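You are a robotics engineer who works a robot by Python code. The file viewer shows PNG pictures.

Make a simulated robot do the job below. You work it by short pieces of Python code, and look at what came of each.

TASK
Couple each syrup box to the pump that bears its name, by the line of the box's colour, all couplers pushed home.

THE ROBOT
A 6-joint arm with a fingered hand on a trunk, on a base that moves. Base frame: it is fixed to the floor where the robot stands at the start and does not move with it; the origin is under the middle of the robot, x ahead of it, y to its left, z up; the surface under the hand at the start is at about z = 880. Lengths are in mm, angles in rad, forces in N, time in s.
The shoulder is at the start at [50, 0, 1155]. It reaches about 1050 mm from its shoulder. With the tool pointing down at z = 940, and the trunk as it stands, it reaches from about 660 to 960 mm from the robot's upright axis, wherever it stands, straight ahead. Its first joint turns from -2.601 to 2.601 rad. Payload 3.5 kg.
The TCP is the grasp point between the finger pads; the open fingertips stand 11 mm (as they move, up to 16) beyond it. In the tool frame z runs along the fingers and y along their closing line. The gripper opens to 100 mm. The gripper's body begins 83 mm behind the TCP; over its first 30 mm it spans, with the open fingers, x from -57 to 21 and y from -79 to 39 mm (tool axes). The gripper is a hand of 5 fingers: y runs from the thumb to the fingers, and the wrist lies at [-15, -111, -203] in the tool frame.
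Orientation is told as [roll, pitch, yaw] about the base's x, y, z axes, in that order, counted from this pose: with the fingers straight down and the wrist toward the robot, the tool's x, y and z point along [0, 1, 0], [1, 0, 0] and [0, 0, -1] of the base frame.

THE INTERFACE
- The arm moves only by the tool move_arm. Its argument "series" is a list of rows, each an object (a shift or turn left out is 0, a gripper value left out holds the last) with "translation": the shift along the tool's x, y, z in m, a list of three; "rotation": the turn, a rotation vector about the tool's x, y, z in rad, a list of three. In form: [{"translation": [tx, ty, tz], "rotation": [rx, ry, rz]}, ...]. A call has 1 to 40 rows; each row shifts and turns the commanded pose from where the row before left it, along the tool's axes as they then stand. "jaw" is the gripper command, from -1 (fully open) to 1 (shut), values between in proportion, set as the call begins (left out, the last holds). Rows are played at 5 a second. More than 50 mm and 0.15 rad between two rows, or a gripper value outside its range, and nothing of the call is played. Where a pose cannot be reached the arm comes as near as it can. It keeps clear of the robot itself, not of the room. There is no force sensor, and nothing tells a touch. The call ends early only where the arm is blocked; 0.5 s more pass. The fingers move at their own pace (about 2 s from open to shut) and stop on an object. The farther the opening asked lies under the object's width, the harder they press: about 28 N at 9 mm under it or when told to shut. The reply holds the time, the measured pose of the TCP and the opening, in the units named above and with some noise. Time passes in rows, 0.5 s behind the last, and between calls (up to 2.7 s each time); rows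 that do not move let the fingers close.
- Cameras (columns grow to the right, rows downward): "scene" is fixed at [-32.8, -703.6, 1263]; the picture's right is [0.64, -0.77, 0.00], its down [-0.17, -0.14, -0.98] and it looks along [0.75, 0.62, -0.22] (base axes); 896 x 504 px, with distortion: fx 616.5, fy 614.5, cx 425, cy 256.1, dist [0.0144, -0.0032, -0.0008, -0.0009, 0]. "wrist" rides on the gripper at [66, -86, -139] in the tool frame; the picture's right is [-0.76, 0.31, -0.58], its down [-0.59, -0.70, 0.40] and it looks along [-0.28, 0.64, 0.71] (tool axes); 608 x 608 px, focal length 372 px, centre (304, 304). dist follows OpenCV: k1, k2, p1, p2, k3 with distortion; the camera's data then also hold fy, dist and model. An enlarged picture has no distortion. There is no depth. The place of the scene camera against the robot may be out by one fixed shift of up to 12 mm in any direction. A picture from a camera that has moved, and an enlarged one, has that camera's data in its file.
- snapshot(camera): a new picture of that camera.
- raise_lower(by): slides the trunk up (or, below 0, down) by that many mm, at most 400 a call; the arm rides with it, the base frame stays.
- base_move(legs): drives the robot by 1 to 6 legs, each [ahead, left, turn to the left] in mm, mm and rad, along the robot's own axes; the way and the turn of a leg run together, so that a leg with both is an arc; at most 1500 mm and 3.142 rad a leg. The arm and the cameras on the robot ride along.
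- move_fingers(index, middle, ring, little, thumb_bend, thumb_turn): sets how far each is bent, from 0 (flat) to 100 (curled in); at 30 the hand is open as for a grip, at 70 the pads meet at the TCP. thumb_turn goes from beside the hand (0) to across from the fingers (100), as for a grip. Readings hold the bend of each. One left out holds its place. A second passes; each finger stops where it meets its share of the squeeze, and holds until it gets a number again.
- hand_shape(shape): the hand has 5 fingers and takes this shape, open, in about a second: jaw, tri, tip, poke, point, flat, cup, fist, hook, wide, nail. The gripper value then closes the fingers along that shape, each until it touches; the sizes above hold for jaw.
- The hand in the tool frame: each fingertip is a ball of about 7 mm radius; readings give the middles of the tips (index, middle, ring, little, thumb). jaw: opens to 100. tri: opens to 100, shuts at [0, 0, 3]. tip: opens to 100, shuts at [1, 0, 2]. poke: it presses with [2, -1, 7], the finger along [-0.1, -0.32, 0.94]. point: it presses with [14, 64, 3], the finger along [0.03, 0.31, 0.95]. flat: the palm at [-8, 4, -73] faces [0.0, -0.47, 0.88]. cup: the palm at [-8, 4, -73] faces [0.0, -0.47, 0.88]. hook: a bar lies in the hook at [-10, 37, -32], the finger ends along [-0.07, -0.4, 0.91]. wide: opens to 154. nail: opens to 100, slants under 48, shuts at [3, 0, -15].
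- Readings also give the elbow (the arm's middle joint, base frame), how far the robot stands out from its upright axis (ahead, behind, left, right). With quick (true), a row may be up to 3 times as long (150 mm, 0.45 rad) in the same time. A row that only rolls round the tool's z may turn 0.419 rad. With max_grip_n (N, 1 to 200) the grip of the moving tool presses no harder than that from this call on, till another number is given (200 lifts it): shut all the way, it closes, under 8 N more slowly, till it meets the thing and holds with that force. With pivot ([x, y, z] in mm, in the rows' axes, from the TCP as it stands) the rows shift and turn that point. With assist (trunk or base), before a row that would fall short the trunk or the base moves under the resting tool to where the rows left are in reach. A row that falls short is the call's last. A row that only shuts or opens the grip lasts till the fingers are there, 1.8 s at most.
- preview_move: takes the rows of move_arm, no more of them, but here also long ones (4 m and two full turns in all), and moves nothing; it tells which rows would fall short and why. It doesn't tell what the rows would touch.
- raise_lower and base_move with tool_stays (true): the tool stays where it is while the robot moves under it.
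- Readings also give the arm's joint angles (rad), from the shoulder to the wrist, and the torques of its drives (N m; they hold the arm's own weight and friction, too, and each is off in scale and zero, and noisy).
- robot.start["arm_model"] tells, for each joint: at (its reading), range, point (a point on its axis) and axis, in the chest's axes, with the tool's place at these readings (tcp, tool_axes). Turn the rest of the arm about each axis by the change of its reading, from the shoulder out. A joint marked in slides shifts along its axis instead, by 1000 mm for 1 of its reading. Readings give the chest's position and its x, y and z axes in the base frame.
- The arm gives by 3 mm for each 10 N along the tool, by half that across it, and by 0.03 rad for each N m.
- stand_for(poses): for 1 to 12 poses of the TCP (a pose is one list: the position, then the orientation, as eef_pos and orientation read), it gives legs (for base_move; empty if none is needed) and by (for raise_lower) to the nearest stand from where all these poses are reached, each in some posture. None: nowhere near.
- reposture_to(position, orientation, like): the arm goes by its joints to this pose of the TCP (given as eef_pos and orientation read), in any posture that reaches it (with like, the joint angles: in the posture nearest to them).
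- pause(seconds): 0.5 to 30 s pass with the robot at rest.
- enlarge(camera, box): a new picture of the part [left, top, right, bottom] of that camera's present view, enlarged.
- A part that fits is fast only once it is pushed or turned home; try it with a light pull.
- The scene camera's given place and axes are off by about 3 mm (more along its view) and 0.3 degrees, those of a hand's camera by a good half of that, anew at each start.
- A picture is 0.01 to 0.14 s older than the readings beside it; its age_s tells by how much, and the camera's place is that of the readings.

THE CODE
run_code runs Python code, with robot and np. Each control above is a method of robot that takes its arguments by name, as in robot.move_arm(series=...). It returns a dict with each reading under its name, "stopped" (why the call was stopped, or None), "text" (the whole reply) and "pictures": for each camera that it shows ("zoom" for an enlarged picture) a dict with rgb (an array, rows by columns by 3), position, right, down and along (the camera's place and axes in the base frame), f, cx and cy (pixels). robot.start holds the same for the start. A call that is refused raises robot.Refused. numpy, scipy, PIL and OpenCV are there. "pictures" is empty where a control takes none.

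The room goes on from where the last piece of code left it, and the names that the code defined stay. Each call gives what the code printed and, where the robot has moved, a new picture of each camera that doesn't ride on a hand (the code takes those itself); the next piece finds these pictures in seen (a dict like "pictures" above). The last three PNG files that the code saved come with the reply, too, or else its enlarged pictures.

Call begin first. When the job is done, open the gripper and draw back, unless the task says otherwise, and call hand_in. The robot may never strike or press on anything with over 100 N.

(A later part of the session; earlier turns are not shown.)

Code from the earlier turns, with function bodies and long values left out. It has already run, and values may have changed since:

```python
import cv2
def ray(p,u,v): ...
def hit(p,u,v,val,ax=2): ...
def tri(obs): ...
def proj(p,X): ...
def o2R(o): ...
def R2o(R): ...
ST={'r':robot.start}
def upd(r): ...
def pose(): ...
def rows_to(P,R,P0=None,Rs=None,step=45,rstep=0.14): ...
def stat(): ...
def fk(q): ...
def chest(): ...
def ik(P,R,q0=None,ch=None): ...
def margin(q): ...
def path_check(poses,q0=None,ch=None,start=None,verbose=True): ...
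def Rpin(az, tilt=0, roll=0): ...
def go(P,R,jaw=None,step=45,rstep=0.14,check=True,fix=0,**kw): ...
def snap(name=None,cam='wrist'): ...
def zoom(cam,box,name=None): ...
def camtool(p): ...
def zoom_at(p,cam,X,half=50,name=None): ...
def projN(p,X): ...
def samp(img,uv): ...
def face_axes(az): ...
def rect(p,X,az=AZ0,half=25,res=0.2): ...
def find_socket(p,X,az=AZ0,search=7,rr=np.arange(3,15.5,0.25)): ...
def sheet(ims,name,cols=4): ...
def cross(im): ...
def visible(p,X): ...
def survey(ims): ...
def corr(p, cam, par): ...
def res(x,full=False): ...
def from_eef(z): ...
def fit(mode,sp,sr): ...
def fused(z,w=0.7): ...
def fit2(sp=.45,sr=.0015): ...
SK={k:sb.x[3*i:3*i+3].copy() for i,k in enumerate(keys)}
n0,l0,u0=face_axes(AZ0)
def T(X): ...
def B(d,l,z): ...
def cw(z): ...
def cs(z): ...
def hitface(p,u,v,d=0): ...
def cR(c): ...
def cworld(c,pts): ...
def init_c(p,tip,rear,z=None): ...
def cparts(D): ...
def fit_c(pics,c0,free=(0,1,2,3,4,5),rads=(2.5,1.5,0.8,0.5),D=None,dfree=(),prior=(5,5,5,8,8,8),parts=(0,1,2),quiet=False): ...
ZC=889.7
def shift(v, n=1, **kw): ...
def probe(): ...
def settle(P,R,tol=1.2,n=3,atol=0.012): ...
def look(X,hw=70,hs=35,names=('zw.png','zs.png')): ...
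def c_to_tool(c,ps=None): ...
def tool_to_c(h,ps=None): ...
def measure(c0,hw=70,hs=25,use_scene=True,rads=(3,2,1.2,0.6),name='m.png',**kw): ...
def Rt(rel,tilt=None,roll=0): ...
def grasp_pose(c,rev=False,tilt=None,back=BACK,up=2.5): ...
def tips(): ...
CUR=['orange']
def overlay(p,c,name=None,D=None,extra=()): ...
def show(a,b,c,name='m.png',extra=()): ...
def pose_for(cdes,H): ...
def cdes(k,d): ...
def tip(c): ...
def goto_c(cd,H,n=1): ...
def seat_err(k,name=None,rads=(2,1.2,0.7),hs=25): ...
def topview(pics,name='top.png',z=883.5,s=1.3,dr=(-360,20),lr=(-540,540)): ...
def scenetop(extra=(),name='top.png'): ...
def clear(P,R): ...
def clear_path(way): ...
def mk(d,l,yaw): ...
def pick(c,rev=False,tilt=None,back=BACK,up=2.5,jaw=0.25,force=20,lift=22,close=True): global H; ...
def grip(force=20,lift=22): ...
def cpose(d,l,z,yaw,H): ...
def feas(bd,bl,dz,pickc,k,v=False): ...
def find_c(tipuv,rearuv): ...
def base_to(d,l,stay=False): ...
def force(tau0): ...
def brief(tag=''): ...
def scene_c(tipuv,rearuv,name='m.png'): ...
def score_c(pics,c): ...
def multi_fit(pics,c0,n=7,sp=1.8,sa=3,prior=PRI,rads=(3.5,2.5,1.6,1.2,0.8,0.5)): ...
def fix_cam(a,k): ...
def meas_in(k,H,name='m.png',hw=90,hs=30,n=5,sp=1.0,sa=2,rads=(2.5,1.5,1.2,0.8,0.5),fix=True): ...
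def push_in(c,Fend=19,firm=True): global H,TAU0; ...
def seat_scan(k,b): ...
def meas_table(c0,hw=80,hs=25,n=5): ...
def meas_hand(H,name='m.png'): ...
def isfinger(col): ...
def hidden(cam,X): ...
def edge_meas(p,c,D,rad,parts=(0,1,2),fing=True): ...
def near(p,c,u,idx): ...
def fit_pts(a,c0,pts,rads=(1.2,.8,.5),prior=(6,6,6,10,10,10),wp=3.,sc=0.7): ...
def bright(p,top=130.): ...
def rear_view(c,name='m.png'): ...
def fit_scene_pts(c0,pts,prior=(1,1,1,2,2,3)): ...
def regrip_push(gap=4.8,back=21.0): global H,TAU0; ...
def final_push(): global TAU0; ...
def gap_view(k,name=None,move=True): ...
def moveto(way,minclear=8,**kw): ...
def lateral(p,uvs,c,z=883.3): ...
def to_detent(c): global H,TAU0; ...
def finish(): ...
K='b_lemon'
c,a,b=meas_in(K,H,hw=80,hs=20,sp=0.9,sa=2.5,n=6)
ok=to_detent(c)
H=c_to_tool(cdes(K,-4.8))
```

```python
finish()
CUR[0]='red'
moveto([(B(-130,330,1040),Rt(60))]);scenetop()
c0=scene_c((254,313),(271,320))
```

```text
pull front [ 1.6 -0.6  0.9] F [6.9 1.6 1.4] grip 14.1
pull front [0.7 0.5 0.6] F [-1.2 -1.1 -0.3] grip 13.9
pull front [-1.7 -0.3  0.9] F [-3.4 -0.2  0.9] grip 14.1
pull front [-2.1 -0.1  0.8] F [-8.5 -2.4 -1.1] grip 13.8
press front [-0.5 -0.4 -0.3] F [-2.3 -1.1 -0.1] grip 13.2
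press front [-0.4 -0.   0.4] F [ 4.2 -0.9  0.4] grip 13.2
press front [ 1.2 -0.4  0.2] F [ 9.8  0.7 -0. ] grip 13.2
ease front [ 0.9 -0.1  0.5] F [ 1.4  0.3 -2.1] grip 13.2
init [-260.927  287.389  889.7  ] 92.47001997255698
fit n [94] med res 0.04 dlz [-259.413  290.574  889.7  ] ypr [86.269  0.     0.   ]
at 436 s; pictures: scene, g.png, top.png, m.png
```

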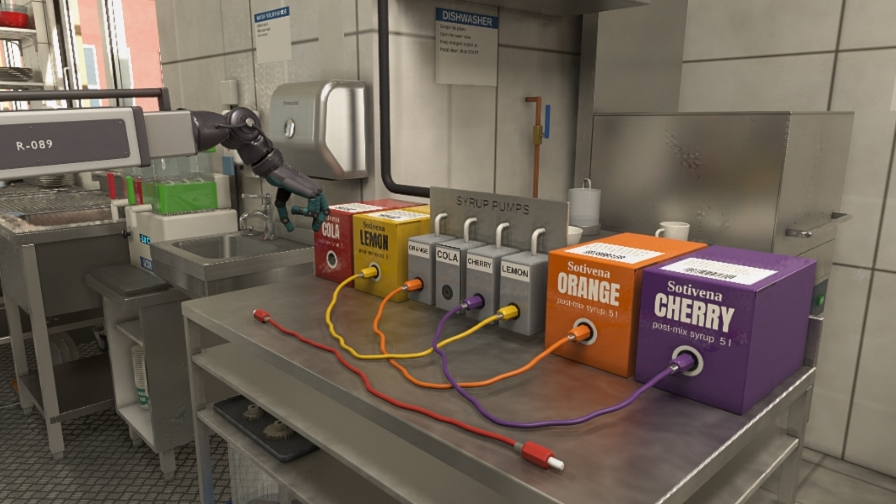

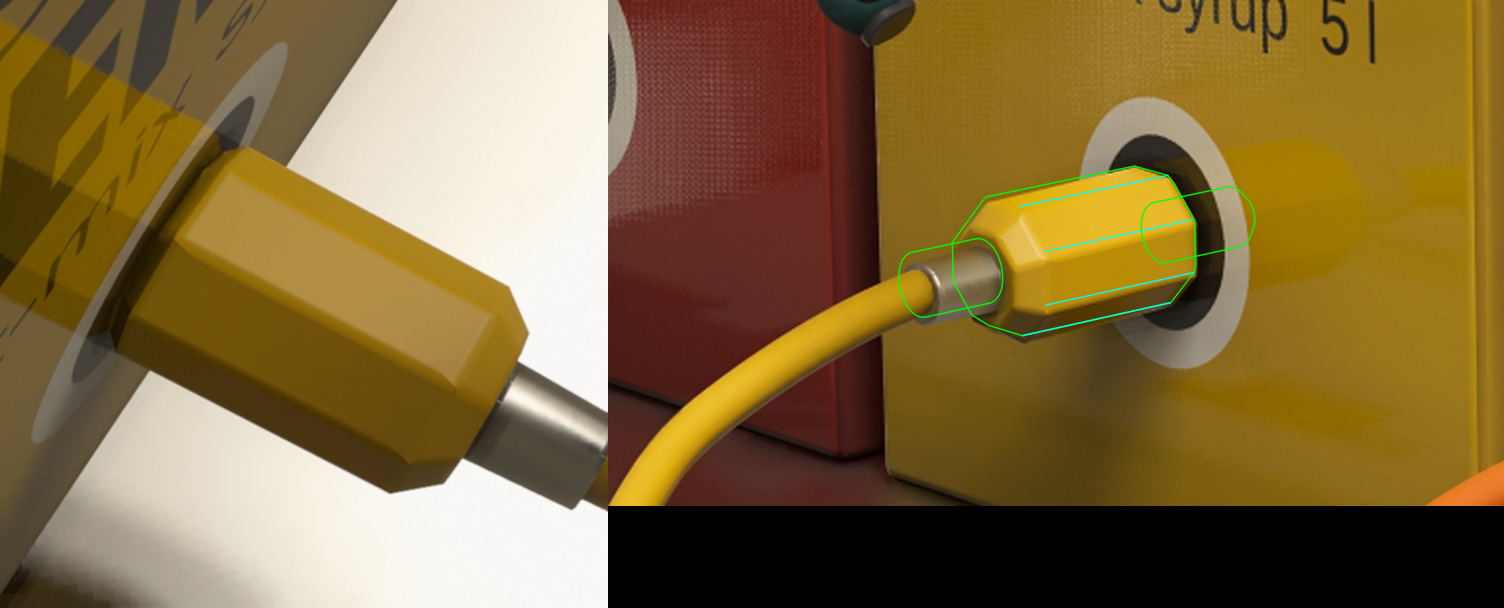

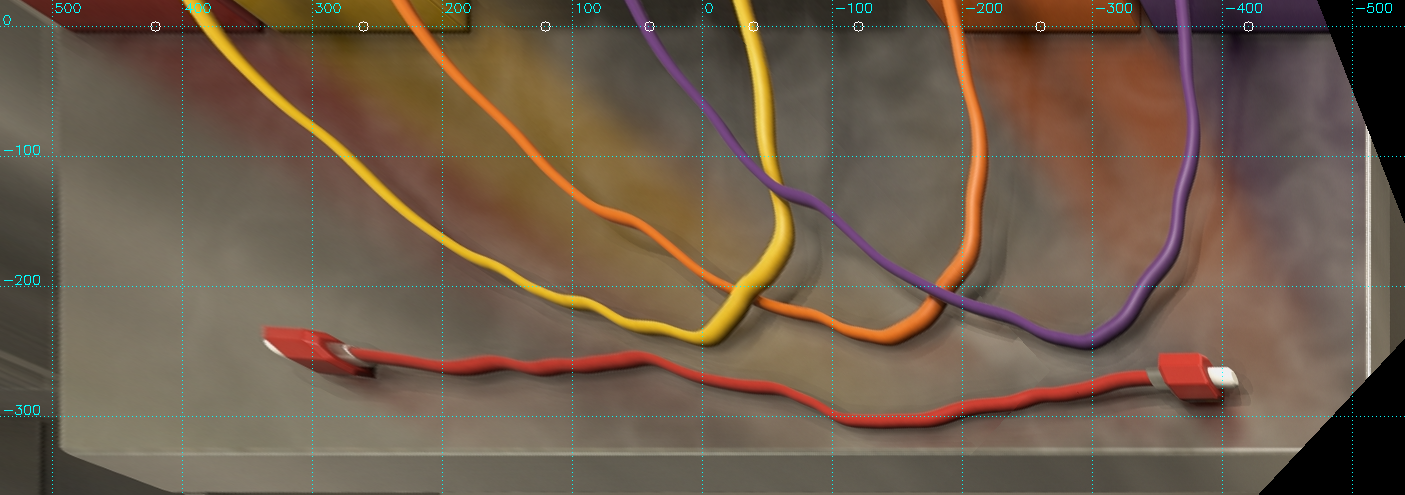

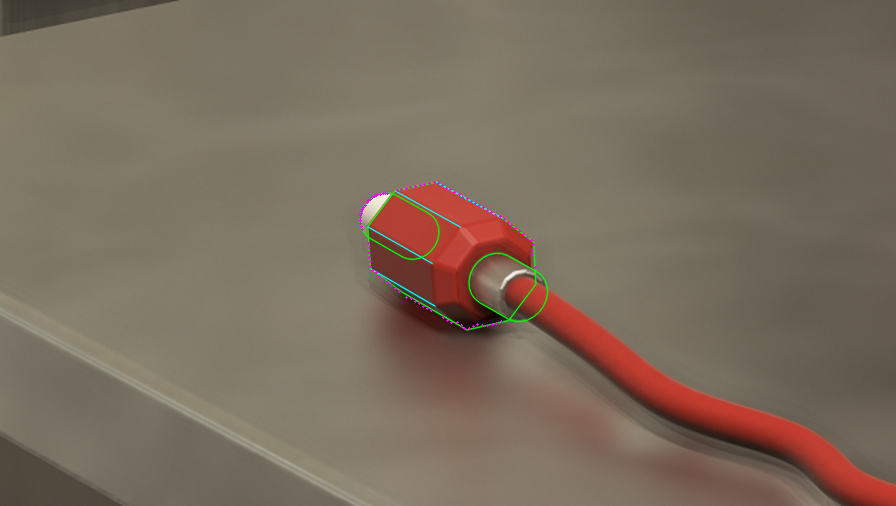

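```python
base_to(-845,525)
P,R=grasp_pose(c0,back=19.5,tilt=12)
way=[(B(-170,330,1010),Rt(75,12)),(P+[0,0,55]-6*n0,R)]
path_check(way+[(P,R)]);moveto(way);upd(robot.pause(seconds=0.5))
cRL,a,b=meas_table(c0,n=5,hw=90)
def far_red(name=None):
    z=cs(zoom('scene',[330,350,600,502],name));im=z['rgb'].astype(int)
    m=((im[...,0]>95)&(im[...,0]>2.3*im[...,1])&(im[...,2]>0.55*im[...,1])&(im[...,2]<1.3*im[...,1])).astype(np.uint8)
    dt=cv2.distanceTransform(cv2.morphologyEx(m,cv2.MORPH_CLOSE,np.ones((3,3))),cv2.DIST_L2,5)
    v,u=np.nonzero(dt>0.8*dt.max());X=T(hit(z,u.mean(),v.mean(),ZC))
    vv,uu=np.nonzero(dt>2.5);ds=[T(hit(z,a_,b_,884))[0] for a_,b_ in zip(uu[::40],vv[::40])]
    print('far coupler',X.round(0),'hose min d %.0f'%min(ds),'r %.0f'%dt.max());return X
far_red()
```

```text
base [-845.121  526.119    0.   ] -0.005 tcp [-131.831  543.462 1040.8  ]
[ 716.142  291.561 1010.   ] q [ 0.543  1.562  0.     0.073  0.324 -0.959 -0.195] margin 0.26 minq5 0.92
[612.947 245.027 947.2  ] q [ 0.761  1.441  0.     0.042  0.575 -1.033 -0.702] margin 0.21 minq5 0.97
[618.901 244.288 892.2  ] q [ 0.754  1.34   0.     0.056  0.609 -0.945 -0.763] margin 0.28 minq5 0.95
scores [160, 159, 157, 156, 154]
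fit n [159, 71] med res 0.11 dlz [-259.79   291.504  889.48 ] ypr [85.213 -2.204  0.192]
far coupler [-277. -378.  890.] hose min d -306 r 29
at 441 s; pictures: scene, m.png
```

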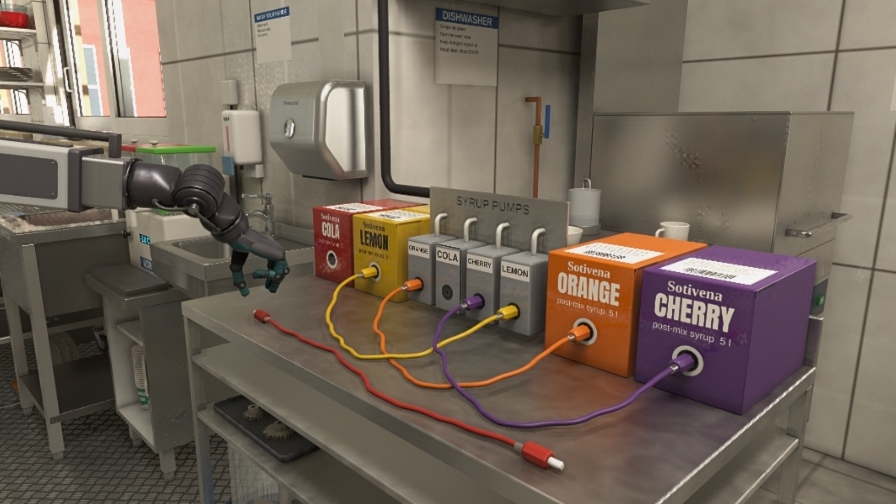

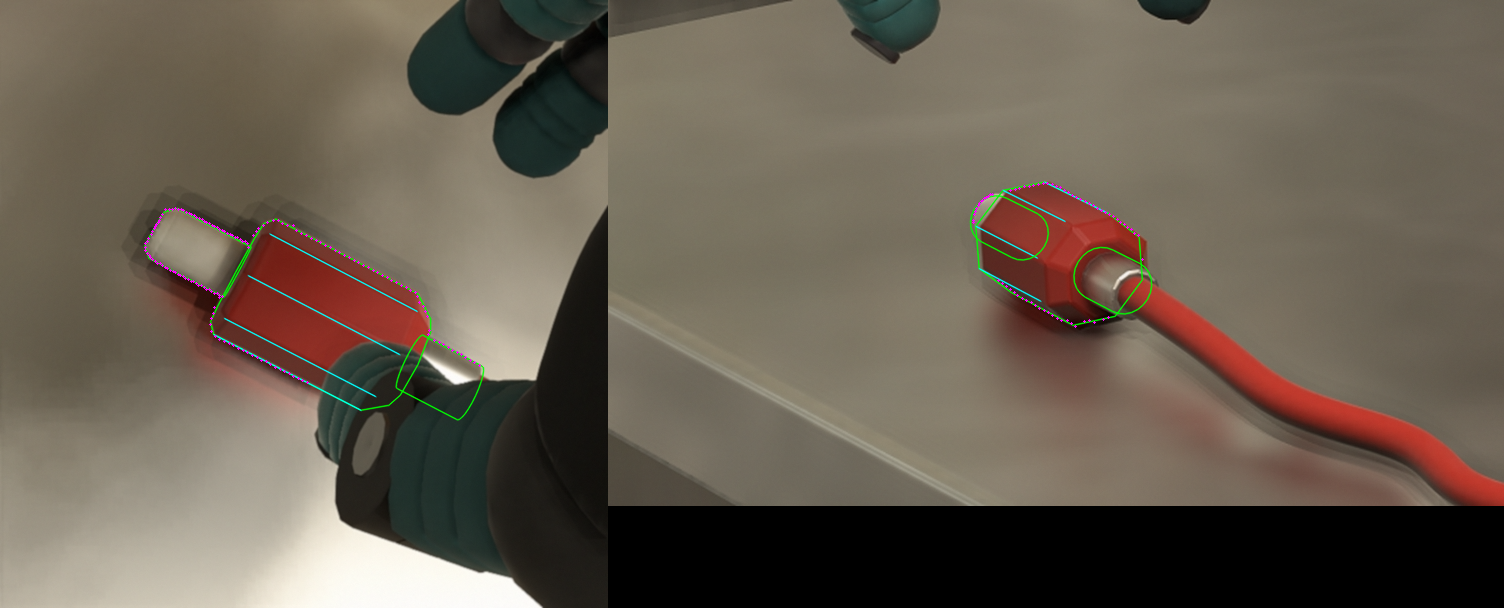

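```python
cRL[4:]=0
pick(cRL,back=19.5,tilt=12,up=2.0,jaw=0.3,force=20,lift=25);H[0][1]-=1.5
H=meas_hand(H);print(H[1]);far_red()
way=[cpose(-255,295,990,85,H),cpose(-245,300,1060,82,H)]
path_check(way)
```

```text
clear at grasp (214.2, 6)
off [-1.311 -1.473 -2.6  ] 0.004270049020443192
at [-261.068  271.785  916.6  ] err [ 0.349 -0.286 -1.1  ] ang 0.008
tips dlz [[-235.1, 280.3, 890.9], [-237.4, 263.3, 889.0], [-286.3, 276.1, 890.2]] grip 36.3
dtau -7.4 err [0.846 0.581 1.5  ]
tips dlz [[-241.1, 279.7, 893.2], [-242.2, 263.1, 888.9], [-276.6, 273.4, 892.2]] grip 18.4
tips dlz [[-244.6, 280.6, 911.6], [-245.9, 264.3, 908.6], [-274.2, 275.8, 910.7]] grip 16.2
scores [161, 161, 157, 156, 153, 68]
fit n [148, 52] med res 0.06 dlz [-257.378  291.774  909.981] ypr [83.67   0.921  0.05 ]
inhand [17.13   0.538  7.648] ypr [-1.769  0.602 -0.065] grip 16.2
[[ 0.98   0.03   0.198]
 [ 0.031 -1.    -0.002]
 [ 0.197  0.008 -0.98 ]]
far coupler [-277. -378.  890.] hose min d -303 r 29
[623.683 249.378 994.113] q [ 0.738  1.531  0.     0.044  0.534 -1.098 -0.635] margin 0.22 minq5 1.03
[ 633.29   253.332 1064.113] q [ 0.713  1.665  0.     0.045  0.47  -1.178 -0.49 ] margin 0.21 minq5 1.14
at 448 s; pictures: scene, m.png
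```

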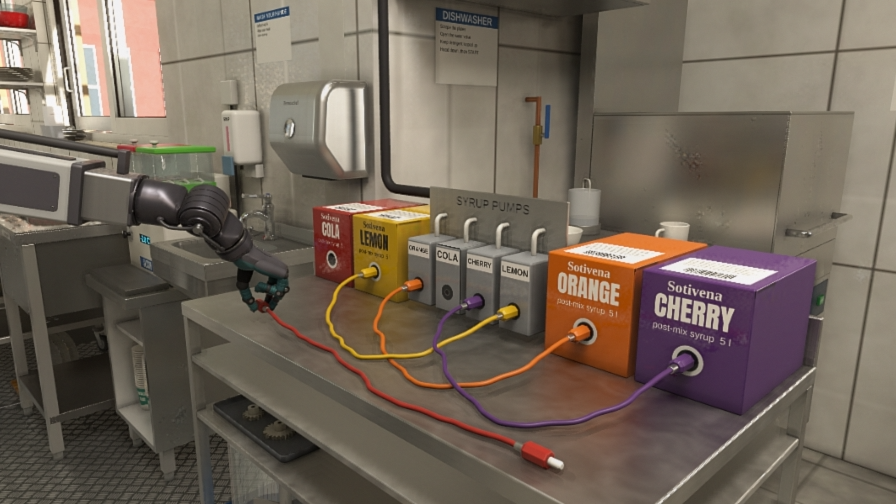

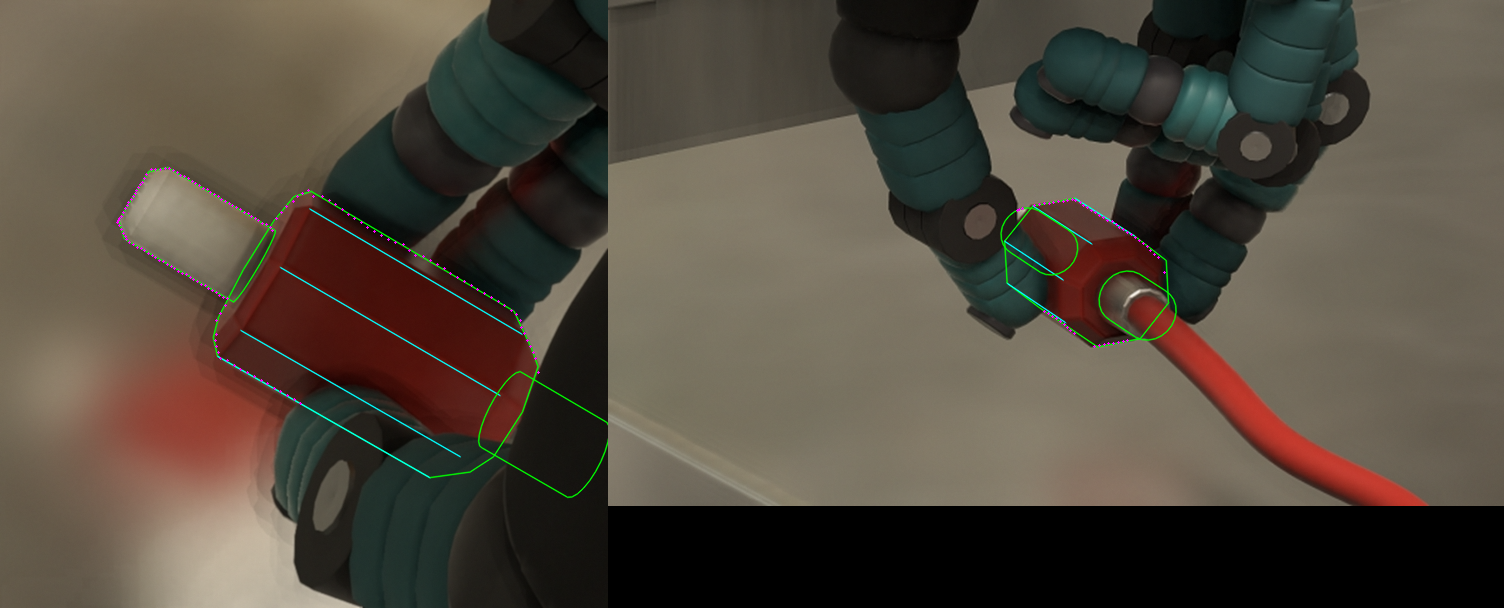

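```python
for wp in [(-257,294,950,85),(-255,295,990,85),(-245,300,1040,83),(-220,310,1065,80),(-190,325,1065,75)]:
    moveto([cpose(*wp,H)],step=15,rstep=0.08);X=far_red();print(wp,ST['r']['grip_width'])
    if X[0]<-297: break
```

```text
far coupler [-278. -368.  890.] hose min d -301 r 29
(-257, 294, 950, 85) 16.2
far coupler [-280. -360.  890.] hose min d -298 r 29
(-255, 295, 990, 85) 16.1
far coupler [-281. -335.  890.] hose min d -291 r 28
(-245, 300, 1040, 83) 15.8
far coupler [-282. -313.  890.] hose min d -290 r 27
(-220, 310, 1065, 80) 15.8
off [2.929 1.78  0.513] 0.007701280724045996
far coupler [-282. -295.  890.] hose min d -290 r 27
(-190, 325, 1065, 75) 15.8
at 454 s; pictures: scene, 860_zoom.png, 862_zoom.png, 864_zoom.png
```

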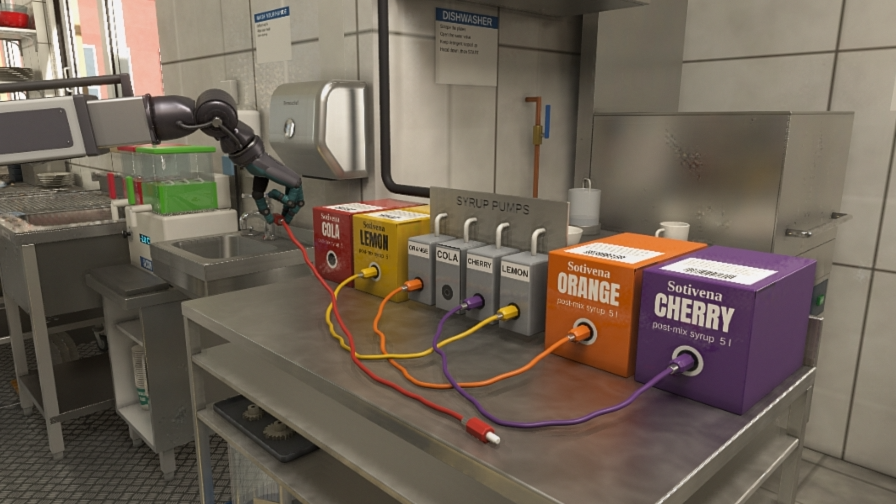

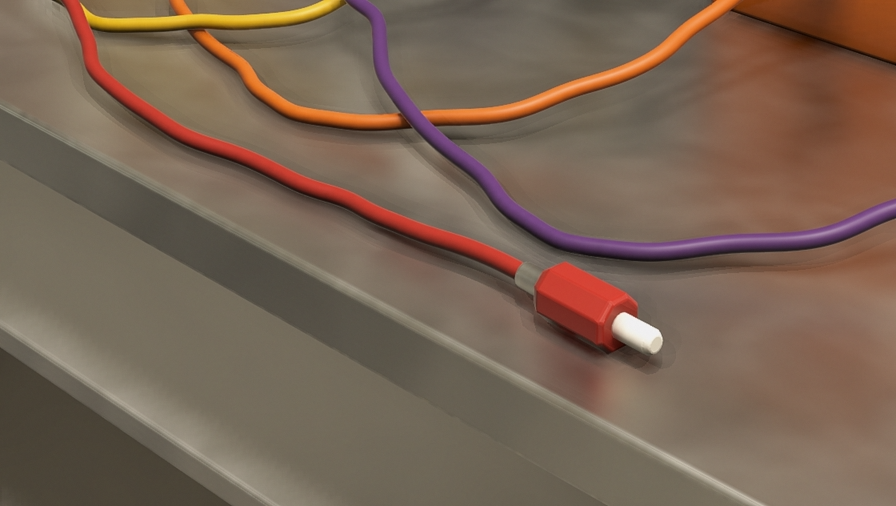

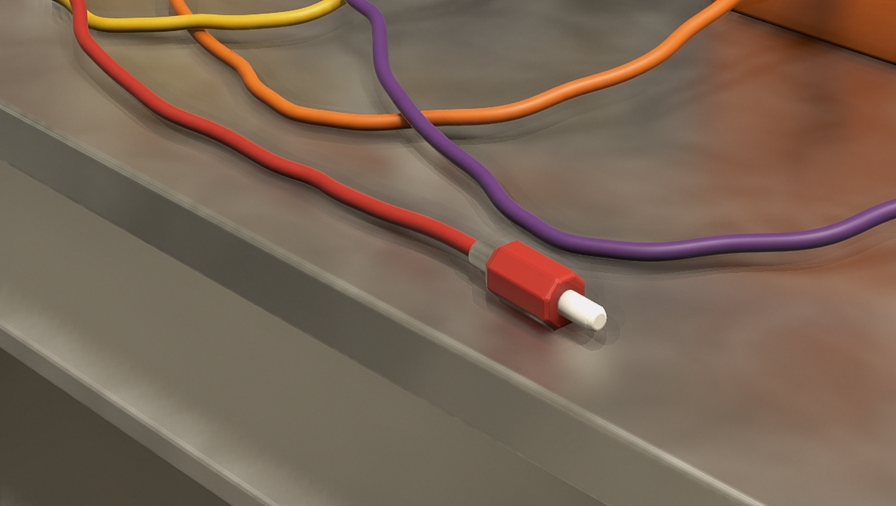

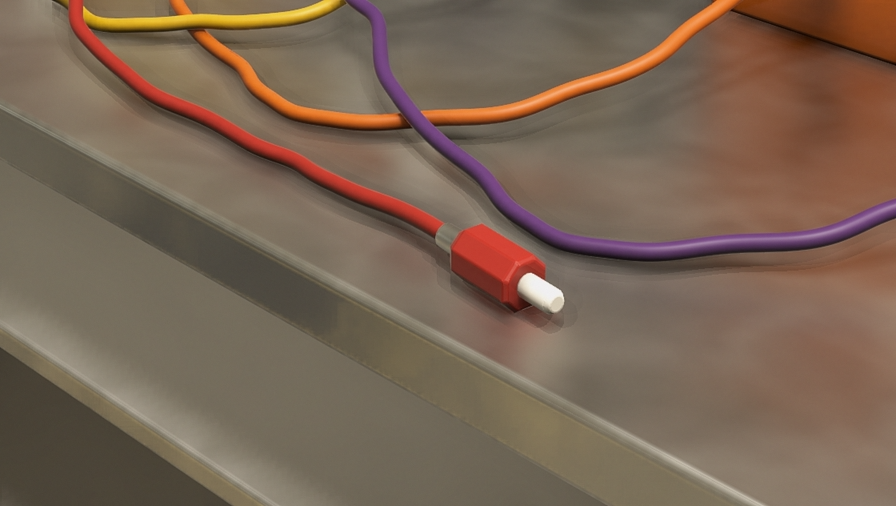

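```python
K='b_cola'
for wp in [(-160,345,1060,65),(-130,365,1045,52),(-100,385,1020,38),(-75,402,990,22),(-58,414,960,8),(-46,420,934.6,0)]:
    moveto([cpose(*wp,H)],step=15,rstep=0.08);X=far_red();print(wp,ST['r']['grip_width'])
    if X[0]<-300: break
else:
    c,a,b=meas_in(K,H,hw=100,hs=22,sp=1.0,sa=3.5,n=8);print(c_to_tool(c)[1])
```

```text
far coupler [-281. -267.  890.] hose min d -288 r 26
(-160, 345, 1060, 65) 15.6
far coupler [-274. -242.  890.] hose min d -286 r 20
(-130, 365, 1045, 52) 15.6
far coupler [-274. -217.  890.] hose min d -284 r 23
(-100, 385, 1020, 38) 15.6
far coupler [-273. -182.  890.] hose min d -281 r 24
(-75, 402, 990, 22) 15.6
far coupler [-272. -152.  890.] hose min d -280 r 23
(-58, 414, 960, 8) 15.7
far coupler [-272. -138.  890.] hose min d -279 r 23
(-46, 420, 934.6, 0) 15.7
cam fix [-0.92  0.24 -0.31] score -0.083
scores [149, 144, 135, 128, 103, 94, 77, 74]
fit n [147, 67] med res 0.08 dlz [-46.954 421.48  935.949] ypr [ 3.107  4.761 -0.01 ]
tip rel socket dlz [-30.873   2.305   2.632] pred [-30.01   -0.182   0.179] grip 15.7 inhand [16.643 -1.165  6.386]
[[ 0.993 -0.02   0.117]
 [-0.02  -1.     0.   ]
 [ 0.117 -0.003 -0.993]]
at 462 s; pictures: scene, m.png
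```

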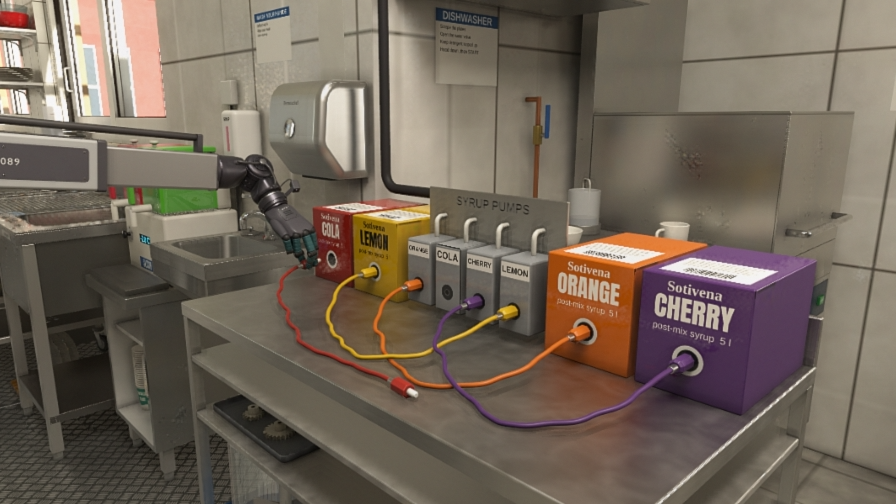

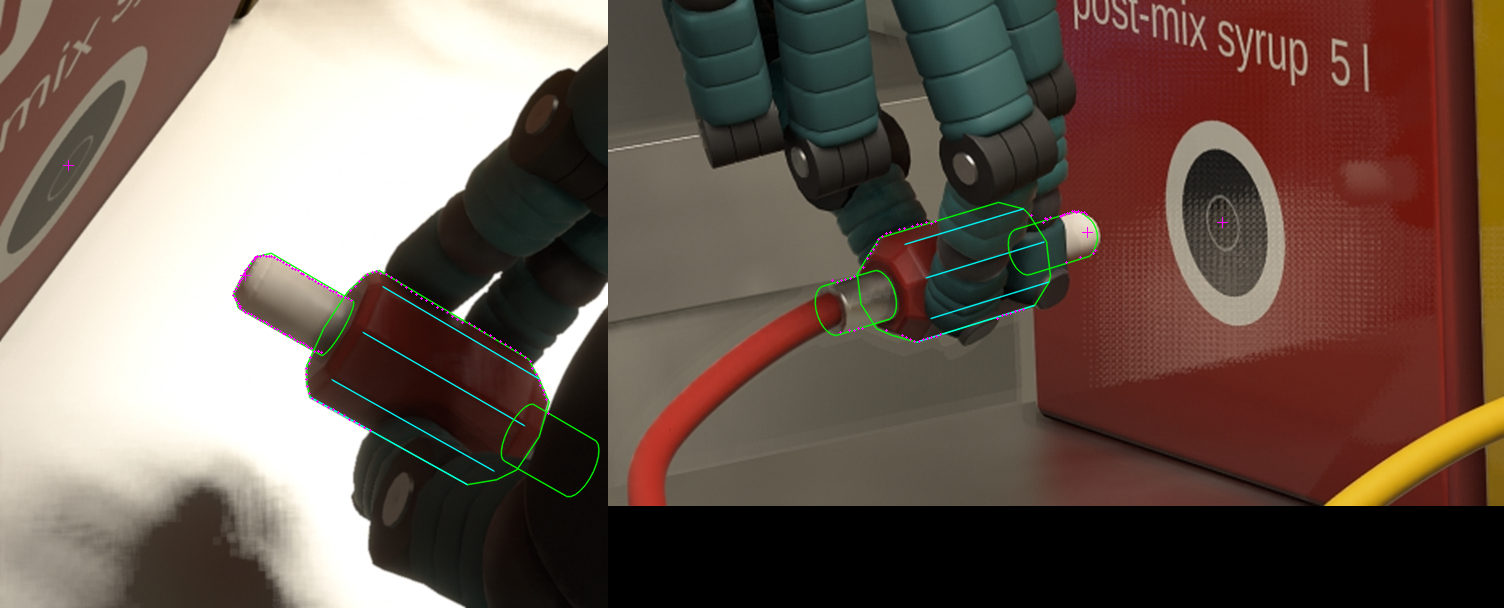

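```python
H=c_to_tool(c);print(clear(*pose_for(cdes(K,-3),H)));goto_c(cdes(K,-22),H)
c,a,b=meas_in(K,H,hw=80,hs=18,sp=0.9,sa=2.5,n=7)
```

```text
(4.0, 7)
scores [81, 80, 78, 78, 43, 41, 35]
fit n [11, 96] med res 0.07 dlz [-20.713 419.544 936.623] ypr [0.168 5.454 0.083]
tip rel socket dlz [-4.627 -0.449  3.499] pred [-5.214 -0.464  0.19 ] grip 15.7 inhand [17.512 -1.135  4.671]
at 467 s; pictures: scene, m.png
```

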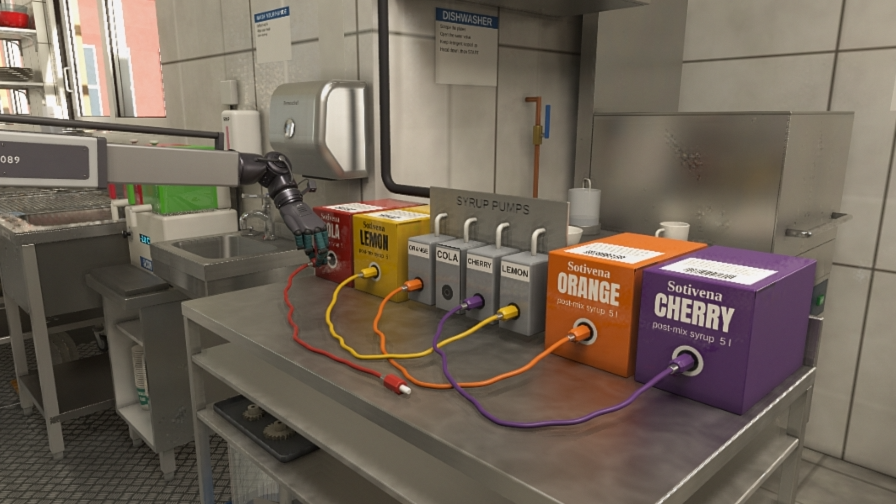

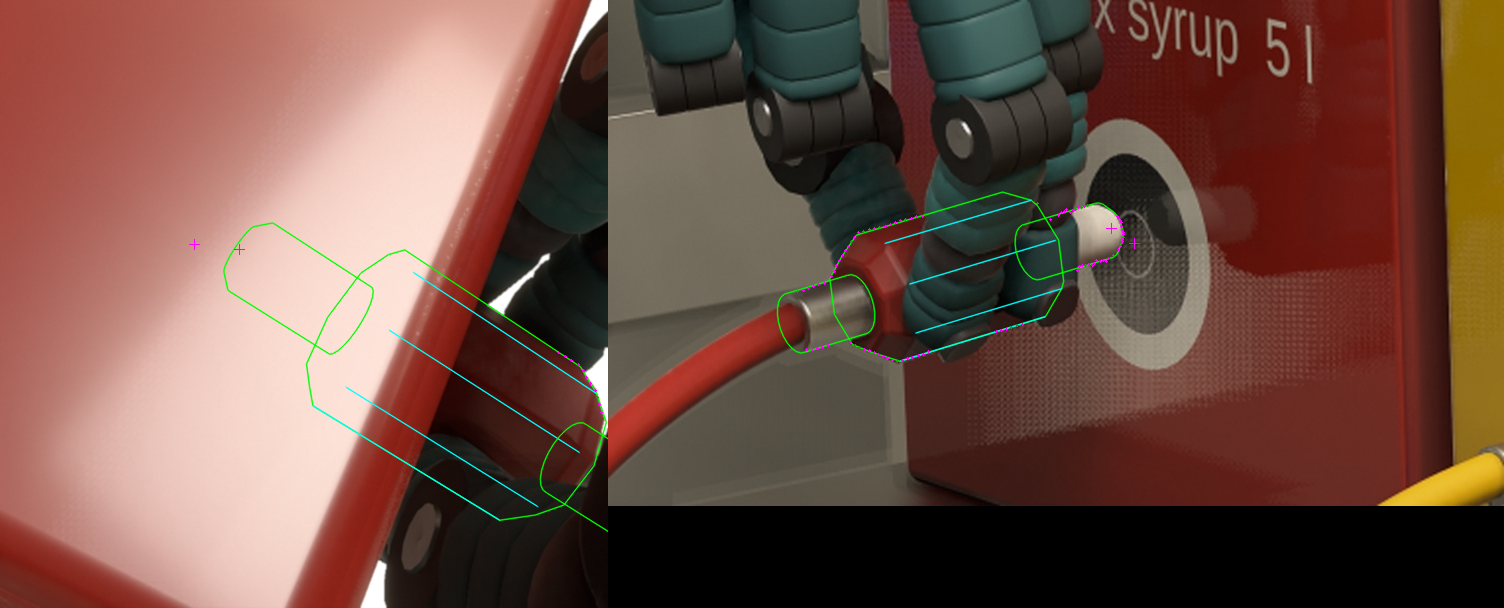

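```python
H=c_to_tool(c)
upd(robot.move_arm(series=[{}],jaw=1,max_grip_n=200));upd(robot.pause(seconds=1.5));tips();print(ST['r']['fingertips'])
c,a,b=meas_in(K,H,hw=80,hs=18,sp=0.9,sa=2.5,n=6)
```

```text
tips dlz [[-30.0, 405.1, 936.0], [-49.2, 405.6, 933.7], [-39.4, 434.7, 935.6]] grip 14.0
[[8.8, 13.5, 4.2], [-10.6, 13.3, 4.2], [-23.2, -18.6, -55.1], [-32.4, -16.6, -62.6], [-1.1, -15.9, 3.4]]
scores [83, 82, 82, 81, 76, 44]
fit n [14, 98] med res 0.07 dlz [-21.283 420.047 936.612] ypr [0.661 6.077 0.086]
tip rel socket dlz [-5.215  0.192  3.661] pred [-4.924 -0.418  3.466] grip 14.0 inhand [17.236 -1.634  4.584]
at 469 s; pictures: scene, m.png
```

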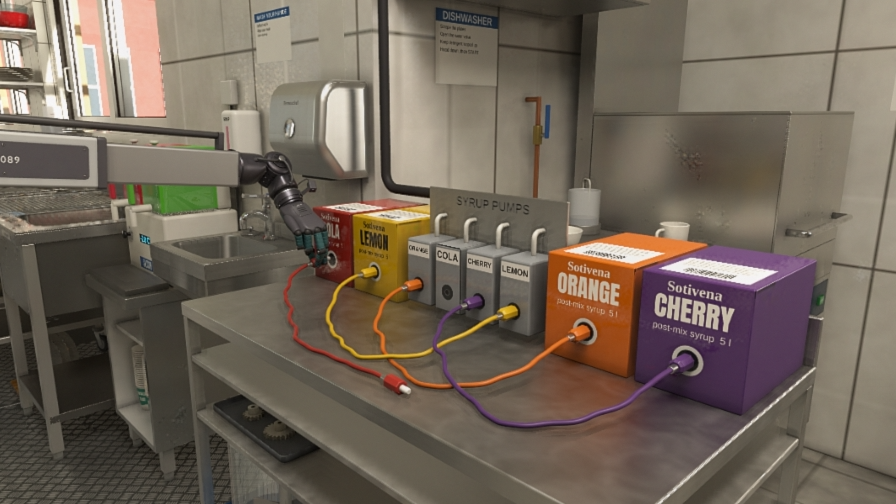

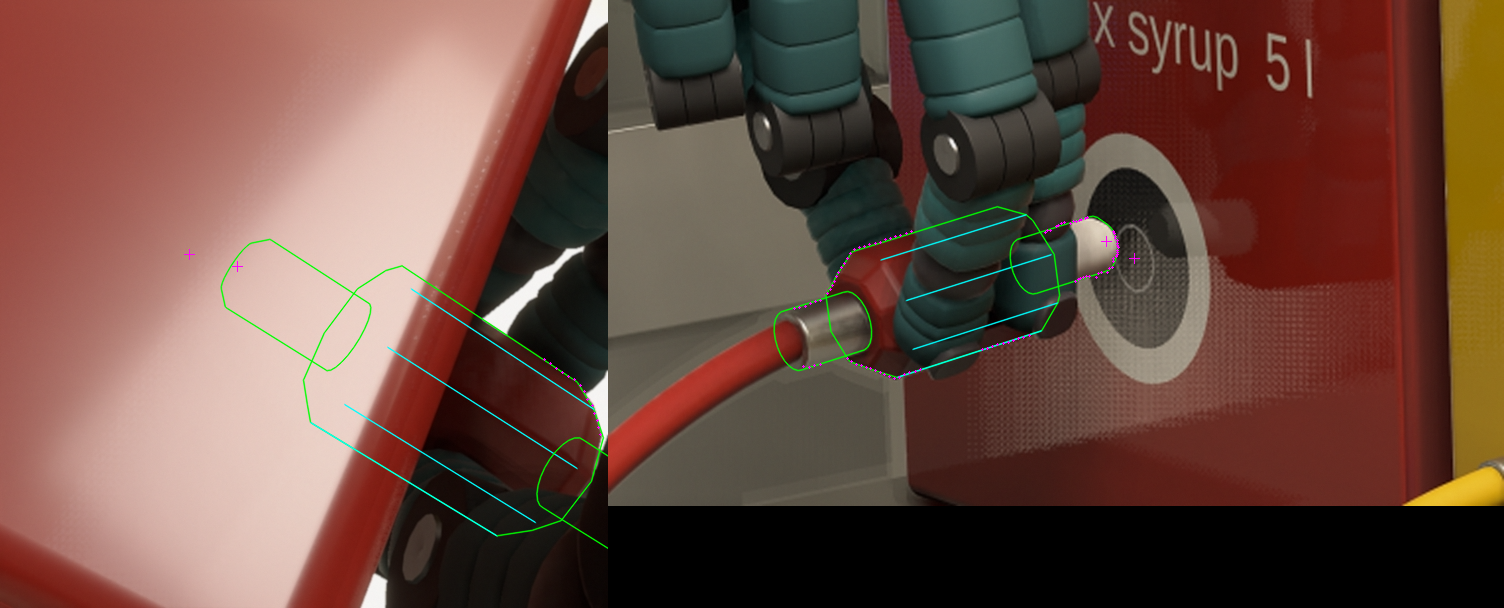

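```python
H=c_to_tool(c);cd=np.r_[SK[K]-21*n0-0.55*u0,0,2,0];print(clear(*pose_for(np.r_[SK[K]-4.5*n0,0,2,0],H)))
goto_c(cd,H)
c,a,b=meas_in(K,H,hw=80,hs=18,sp=0.7,sa=2,n=6)
```

```text
(3.2, 4)
scores [70, 70, 69, 68, 68, 68]
fit n [95] med res 0.08 dlz [-21.87  419.546 934.178] ypr [0.591 1.877 0.152]
tip rel socket dlz [-5.72  -0.329  0.057] pred [-5.027  1.235 -0.225] grip 14.0 inhand [16.602  0.074  4.339]
at 470 s; pictures: scene, m.png
```

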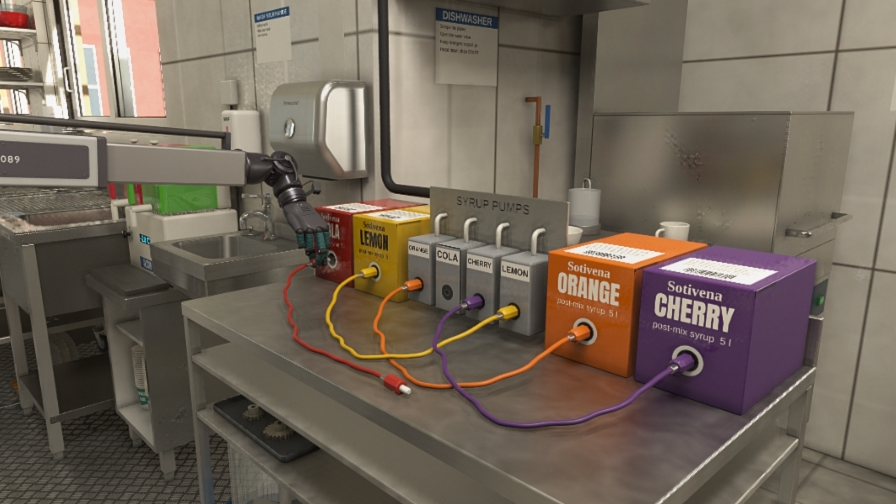

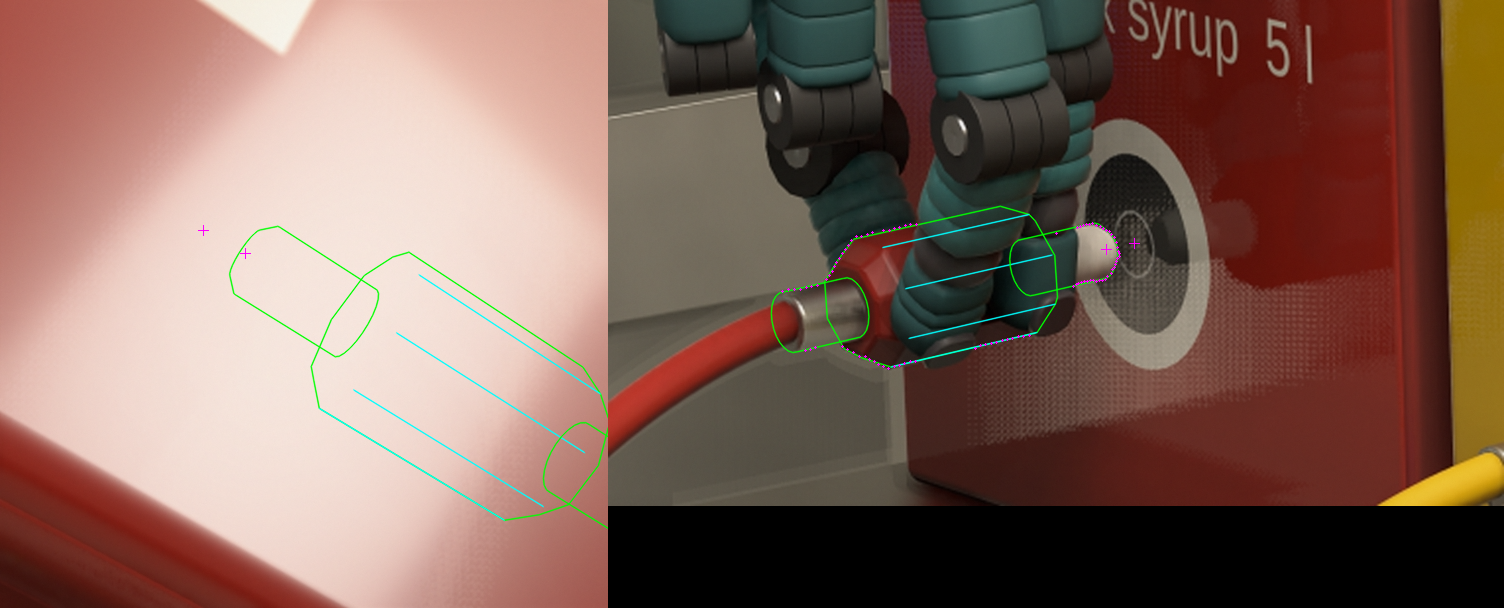

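```python
r_=c[:3]-b['position'];r_/=np.linalg.norm(r_);c2=c.copy();c2[:3]+=r_*(0.8-(T(tip(c))-T(SK[K]))[1])/(r_@l0);print(T(tip(c2))-T(SK[K]))
ok=to_detent(c2);print(ok,clear(*pose()))
if ok: regrip_push()
a,b2=rear_view(cdes(K,-4.8))
```

```text
[-4.978  0.8   -0.256]
 front [-14.6  -1.4  -0.5] F [ 0.5 -0.1  0.2] grip 14.0
 front [-12.3  -1.7   0.3] F [1.3 0.3 0.7] grip 13.9
 front [-10.2  -1.5  -0.2] F [3.5 0.7 0.2] grip 13.1
 front [-6.5 -1.2 -0.6] F [ 3.5 -1.   0.5] grip 11.2
 front [-3.6 -0.6  1. ] F [ 4.4 -0.6  0.4] grip 11.2
 front [-3.9 -1.4  0.3] F [8.3 1.7 1.3] grip 12.1
True (1.5, 4)
 front [-3.9 -1.4  0.3] F [8.3 1.7 1.3] grip 12.1
ease front [-4.1 -0.2  0.4] F [4.  1.7 0.6] grip 12.1
at [-25.759 420.283 938.2  ] err [ 0.199 -0.256 -0.045] ang 0.004
tips dlz [[-16.0, 396.2, 936.4], [-33.6, 396.8, 933.0], [-24.8, 445.7, 935.1]] grip 34.9
rear ring px [[378.0, 226.0], [398.0, 194.0], [429.0, 203.0], [453.0, 247.0], [455.0, 301.0], [435.0, 333.0], [404.0, 323.0], [381.0, 279.0], [366.0, 239.0], [380.0, 216.0], [403.0, 223.0], [421.0, 256.0], [422.0, 296.0], [407.0, 319.0], [385.0, 312.0], [367.0, 279.0]]
at 478 s; pictures: scene, m.png
```

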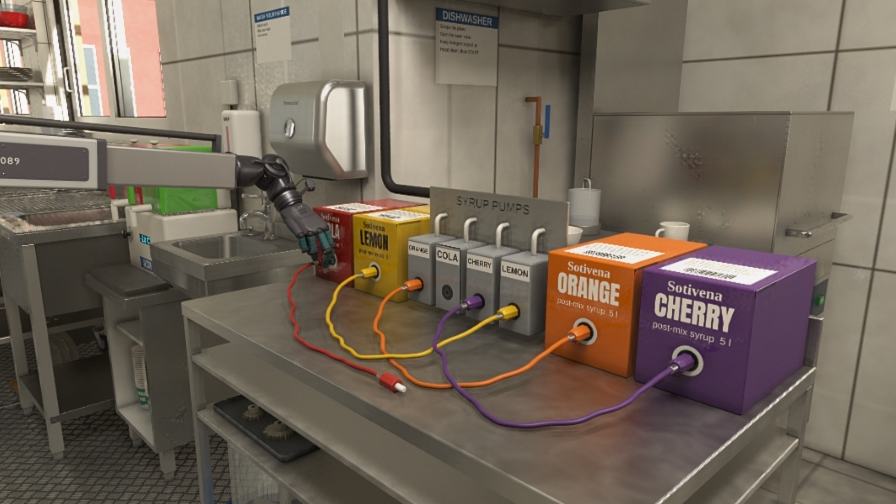

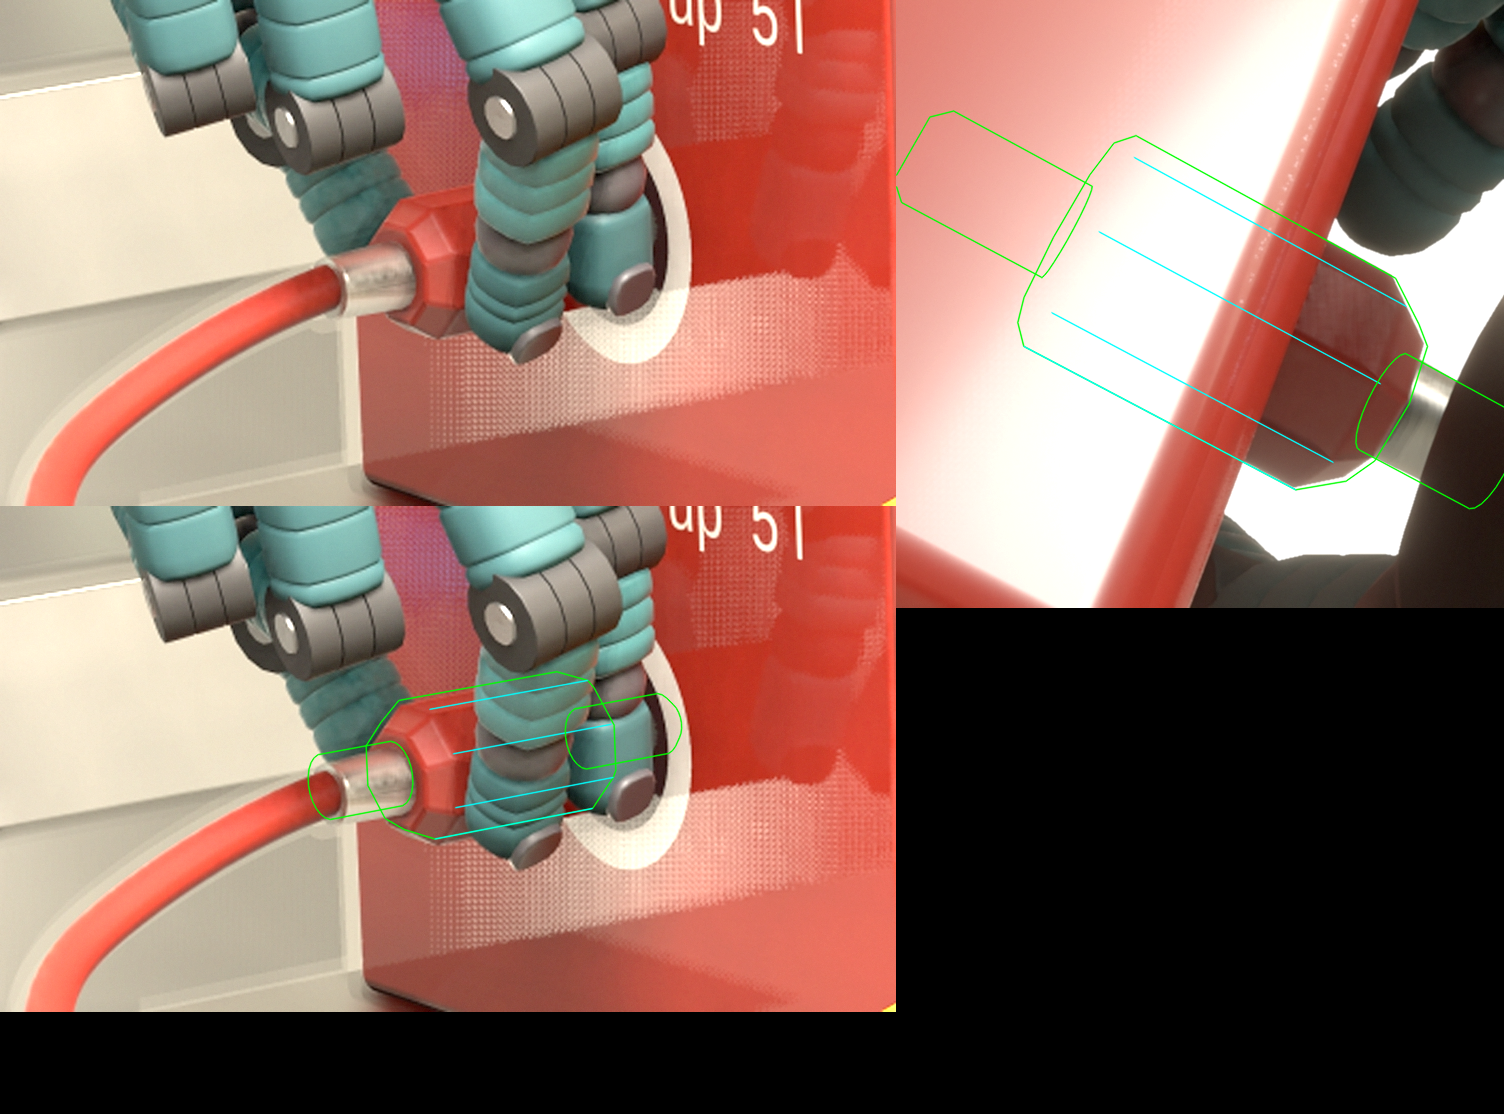

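```python
final_push()
a,b2=rear_view(cdes(K,0))
```

```text
front [-6.1 -1.2  0.3] F [1.7 1.9 1.2] grip 12.6
tips dlz [[-17.2, 405.1, 936.3], [-33.5, 404.6, 933.5], [-26.7, 433.4, 936.6]] grip 12.6
 front [-3.6 -0.4  0.2] F [4.2 1.5 1. ] grip 13.2
 front [-3.1 -1.  -0.1] F [10.2  1.5 -0.2] grip 13.4
 front [-2.3 -1.  -0.4] F [13.9  2.   0.6] grip 13.4
 front [ 2.  -0.4  1.2] F [12.2  2.   0.3] grip 13.4
tips dlz [[-9.5, 405.4, 938.4], [-28.3, 405.5, 933.3], [-20.4, 434.6, 937.0]] grip 13.4
rear ring px [[382.0, 221.0], [402.0, 189.0], [433.0, 198.0], [457.0, 242.0], [459.0, 296.0], [438.0, 327.0], [408.0, 318.0], [384.0, 274.0], [370.0, 234.0], [384.0, 211.0], [407.0, 218.0], [425.0, 251.0], [426.0, 291.0], [411.0, 314.0], [389.0, 307.0], [371.0, 274.0]]
at 483 s; pictures: scene, m.png
```

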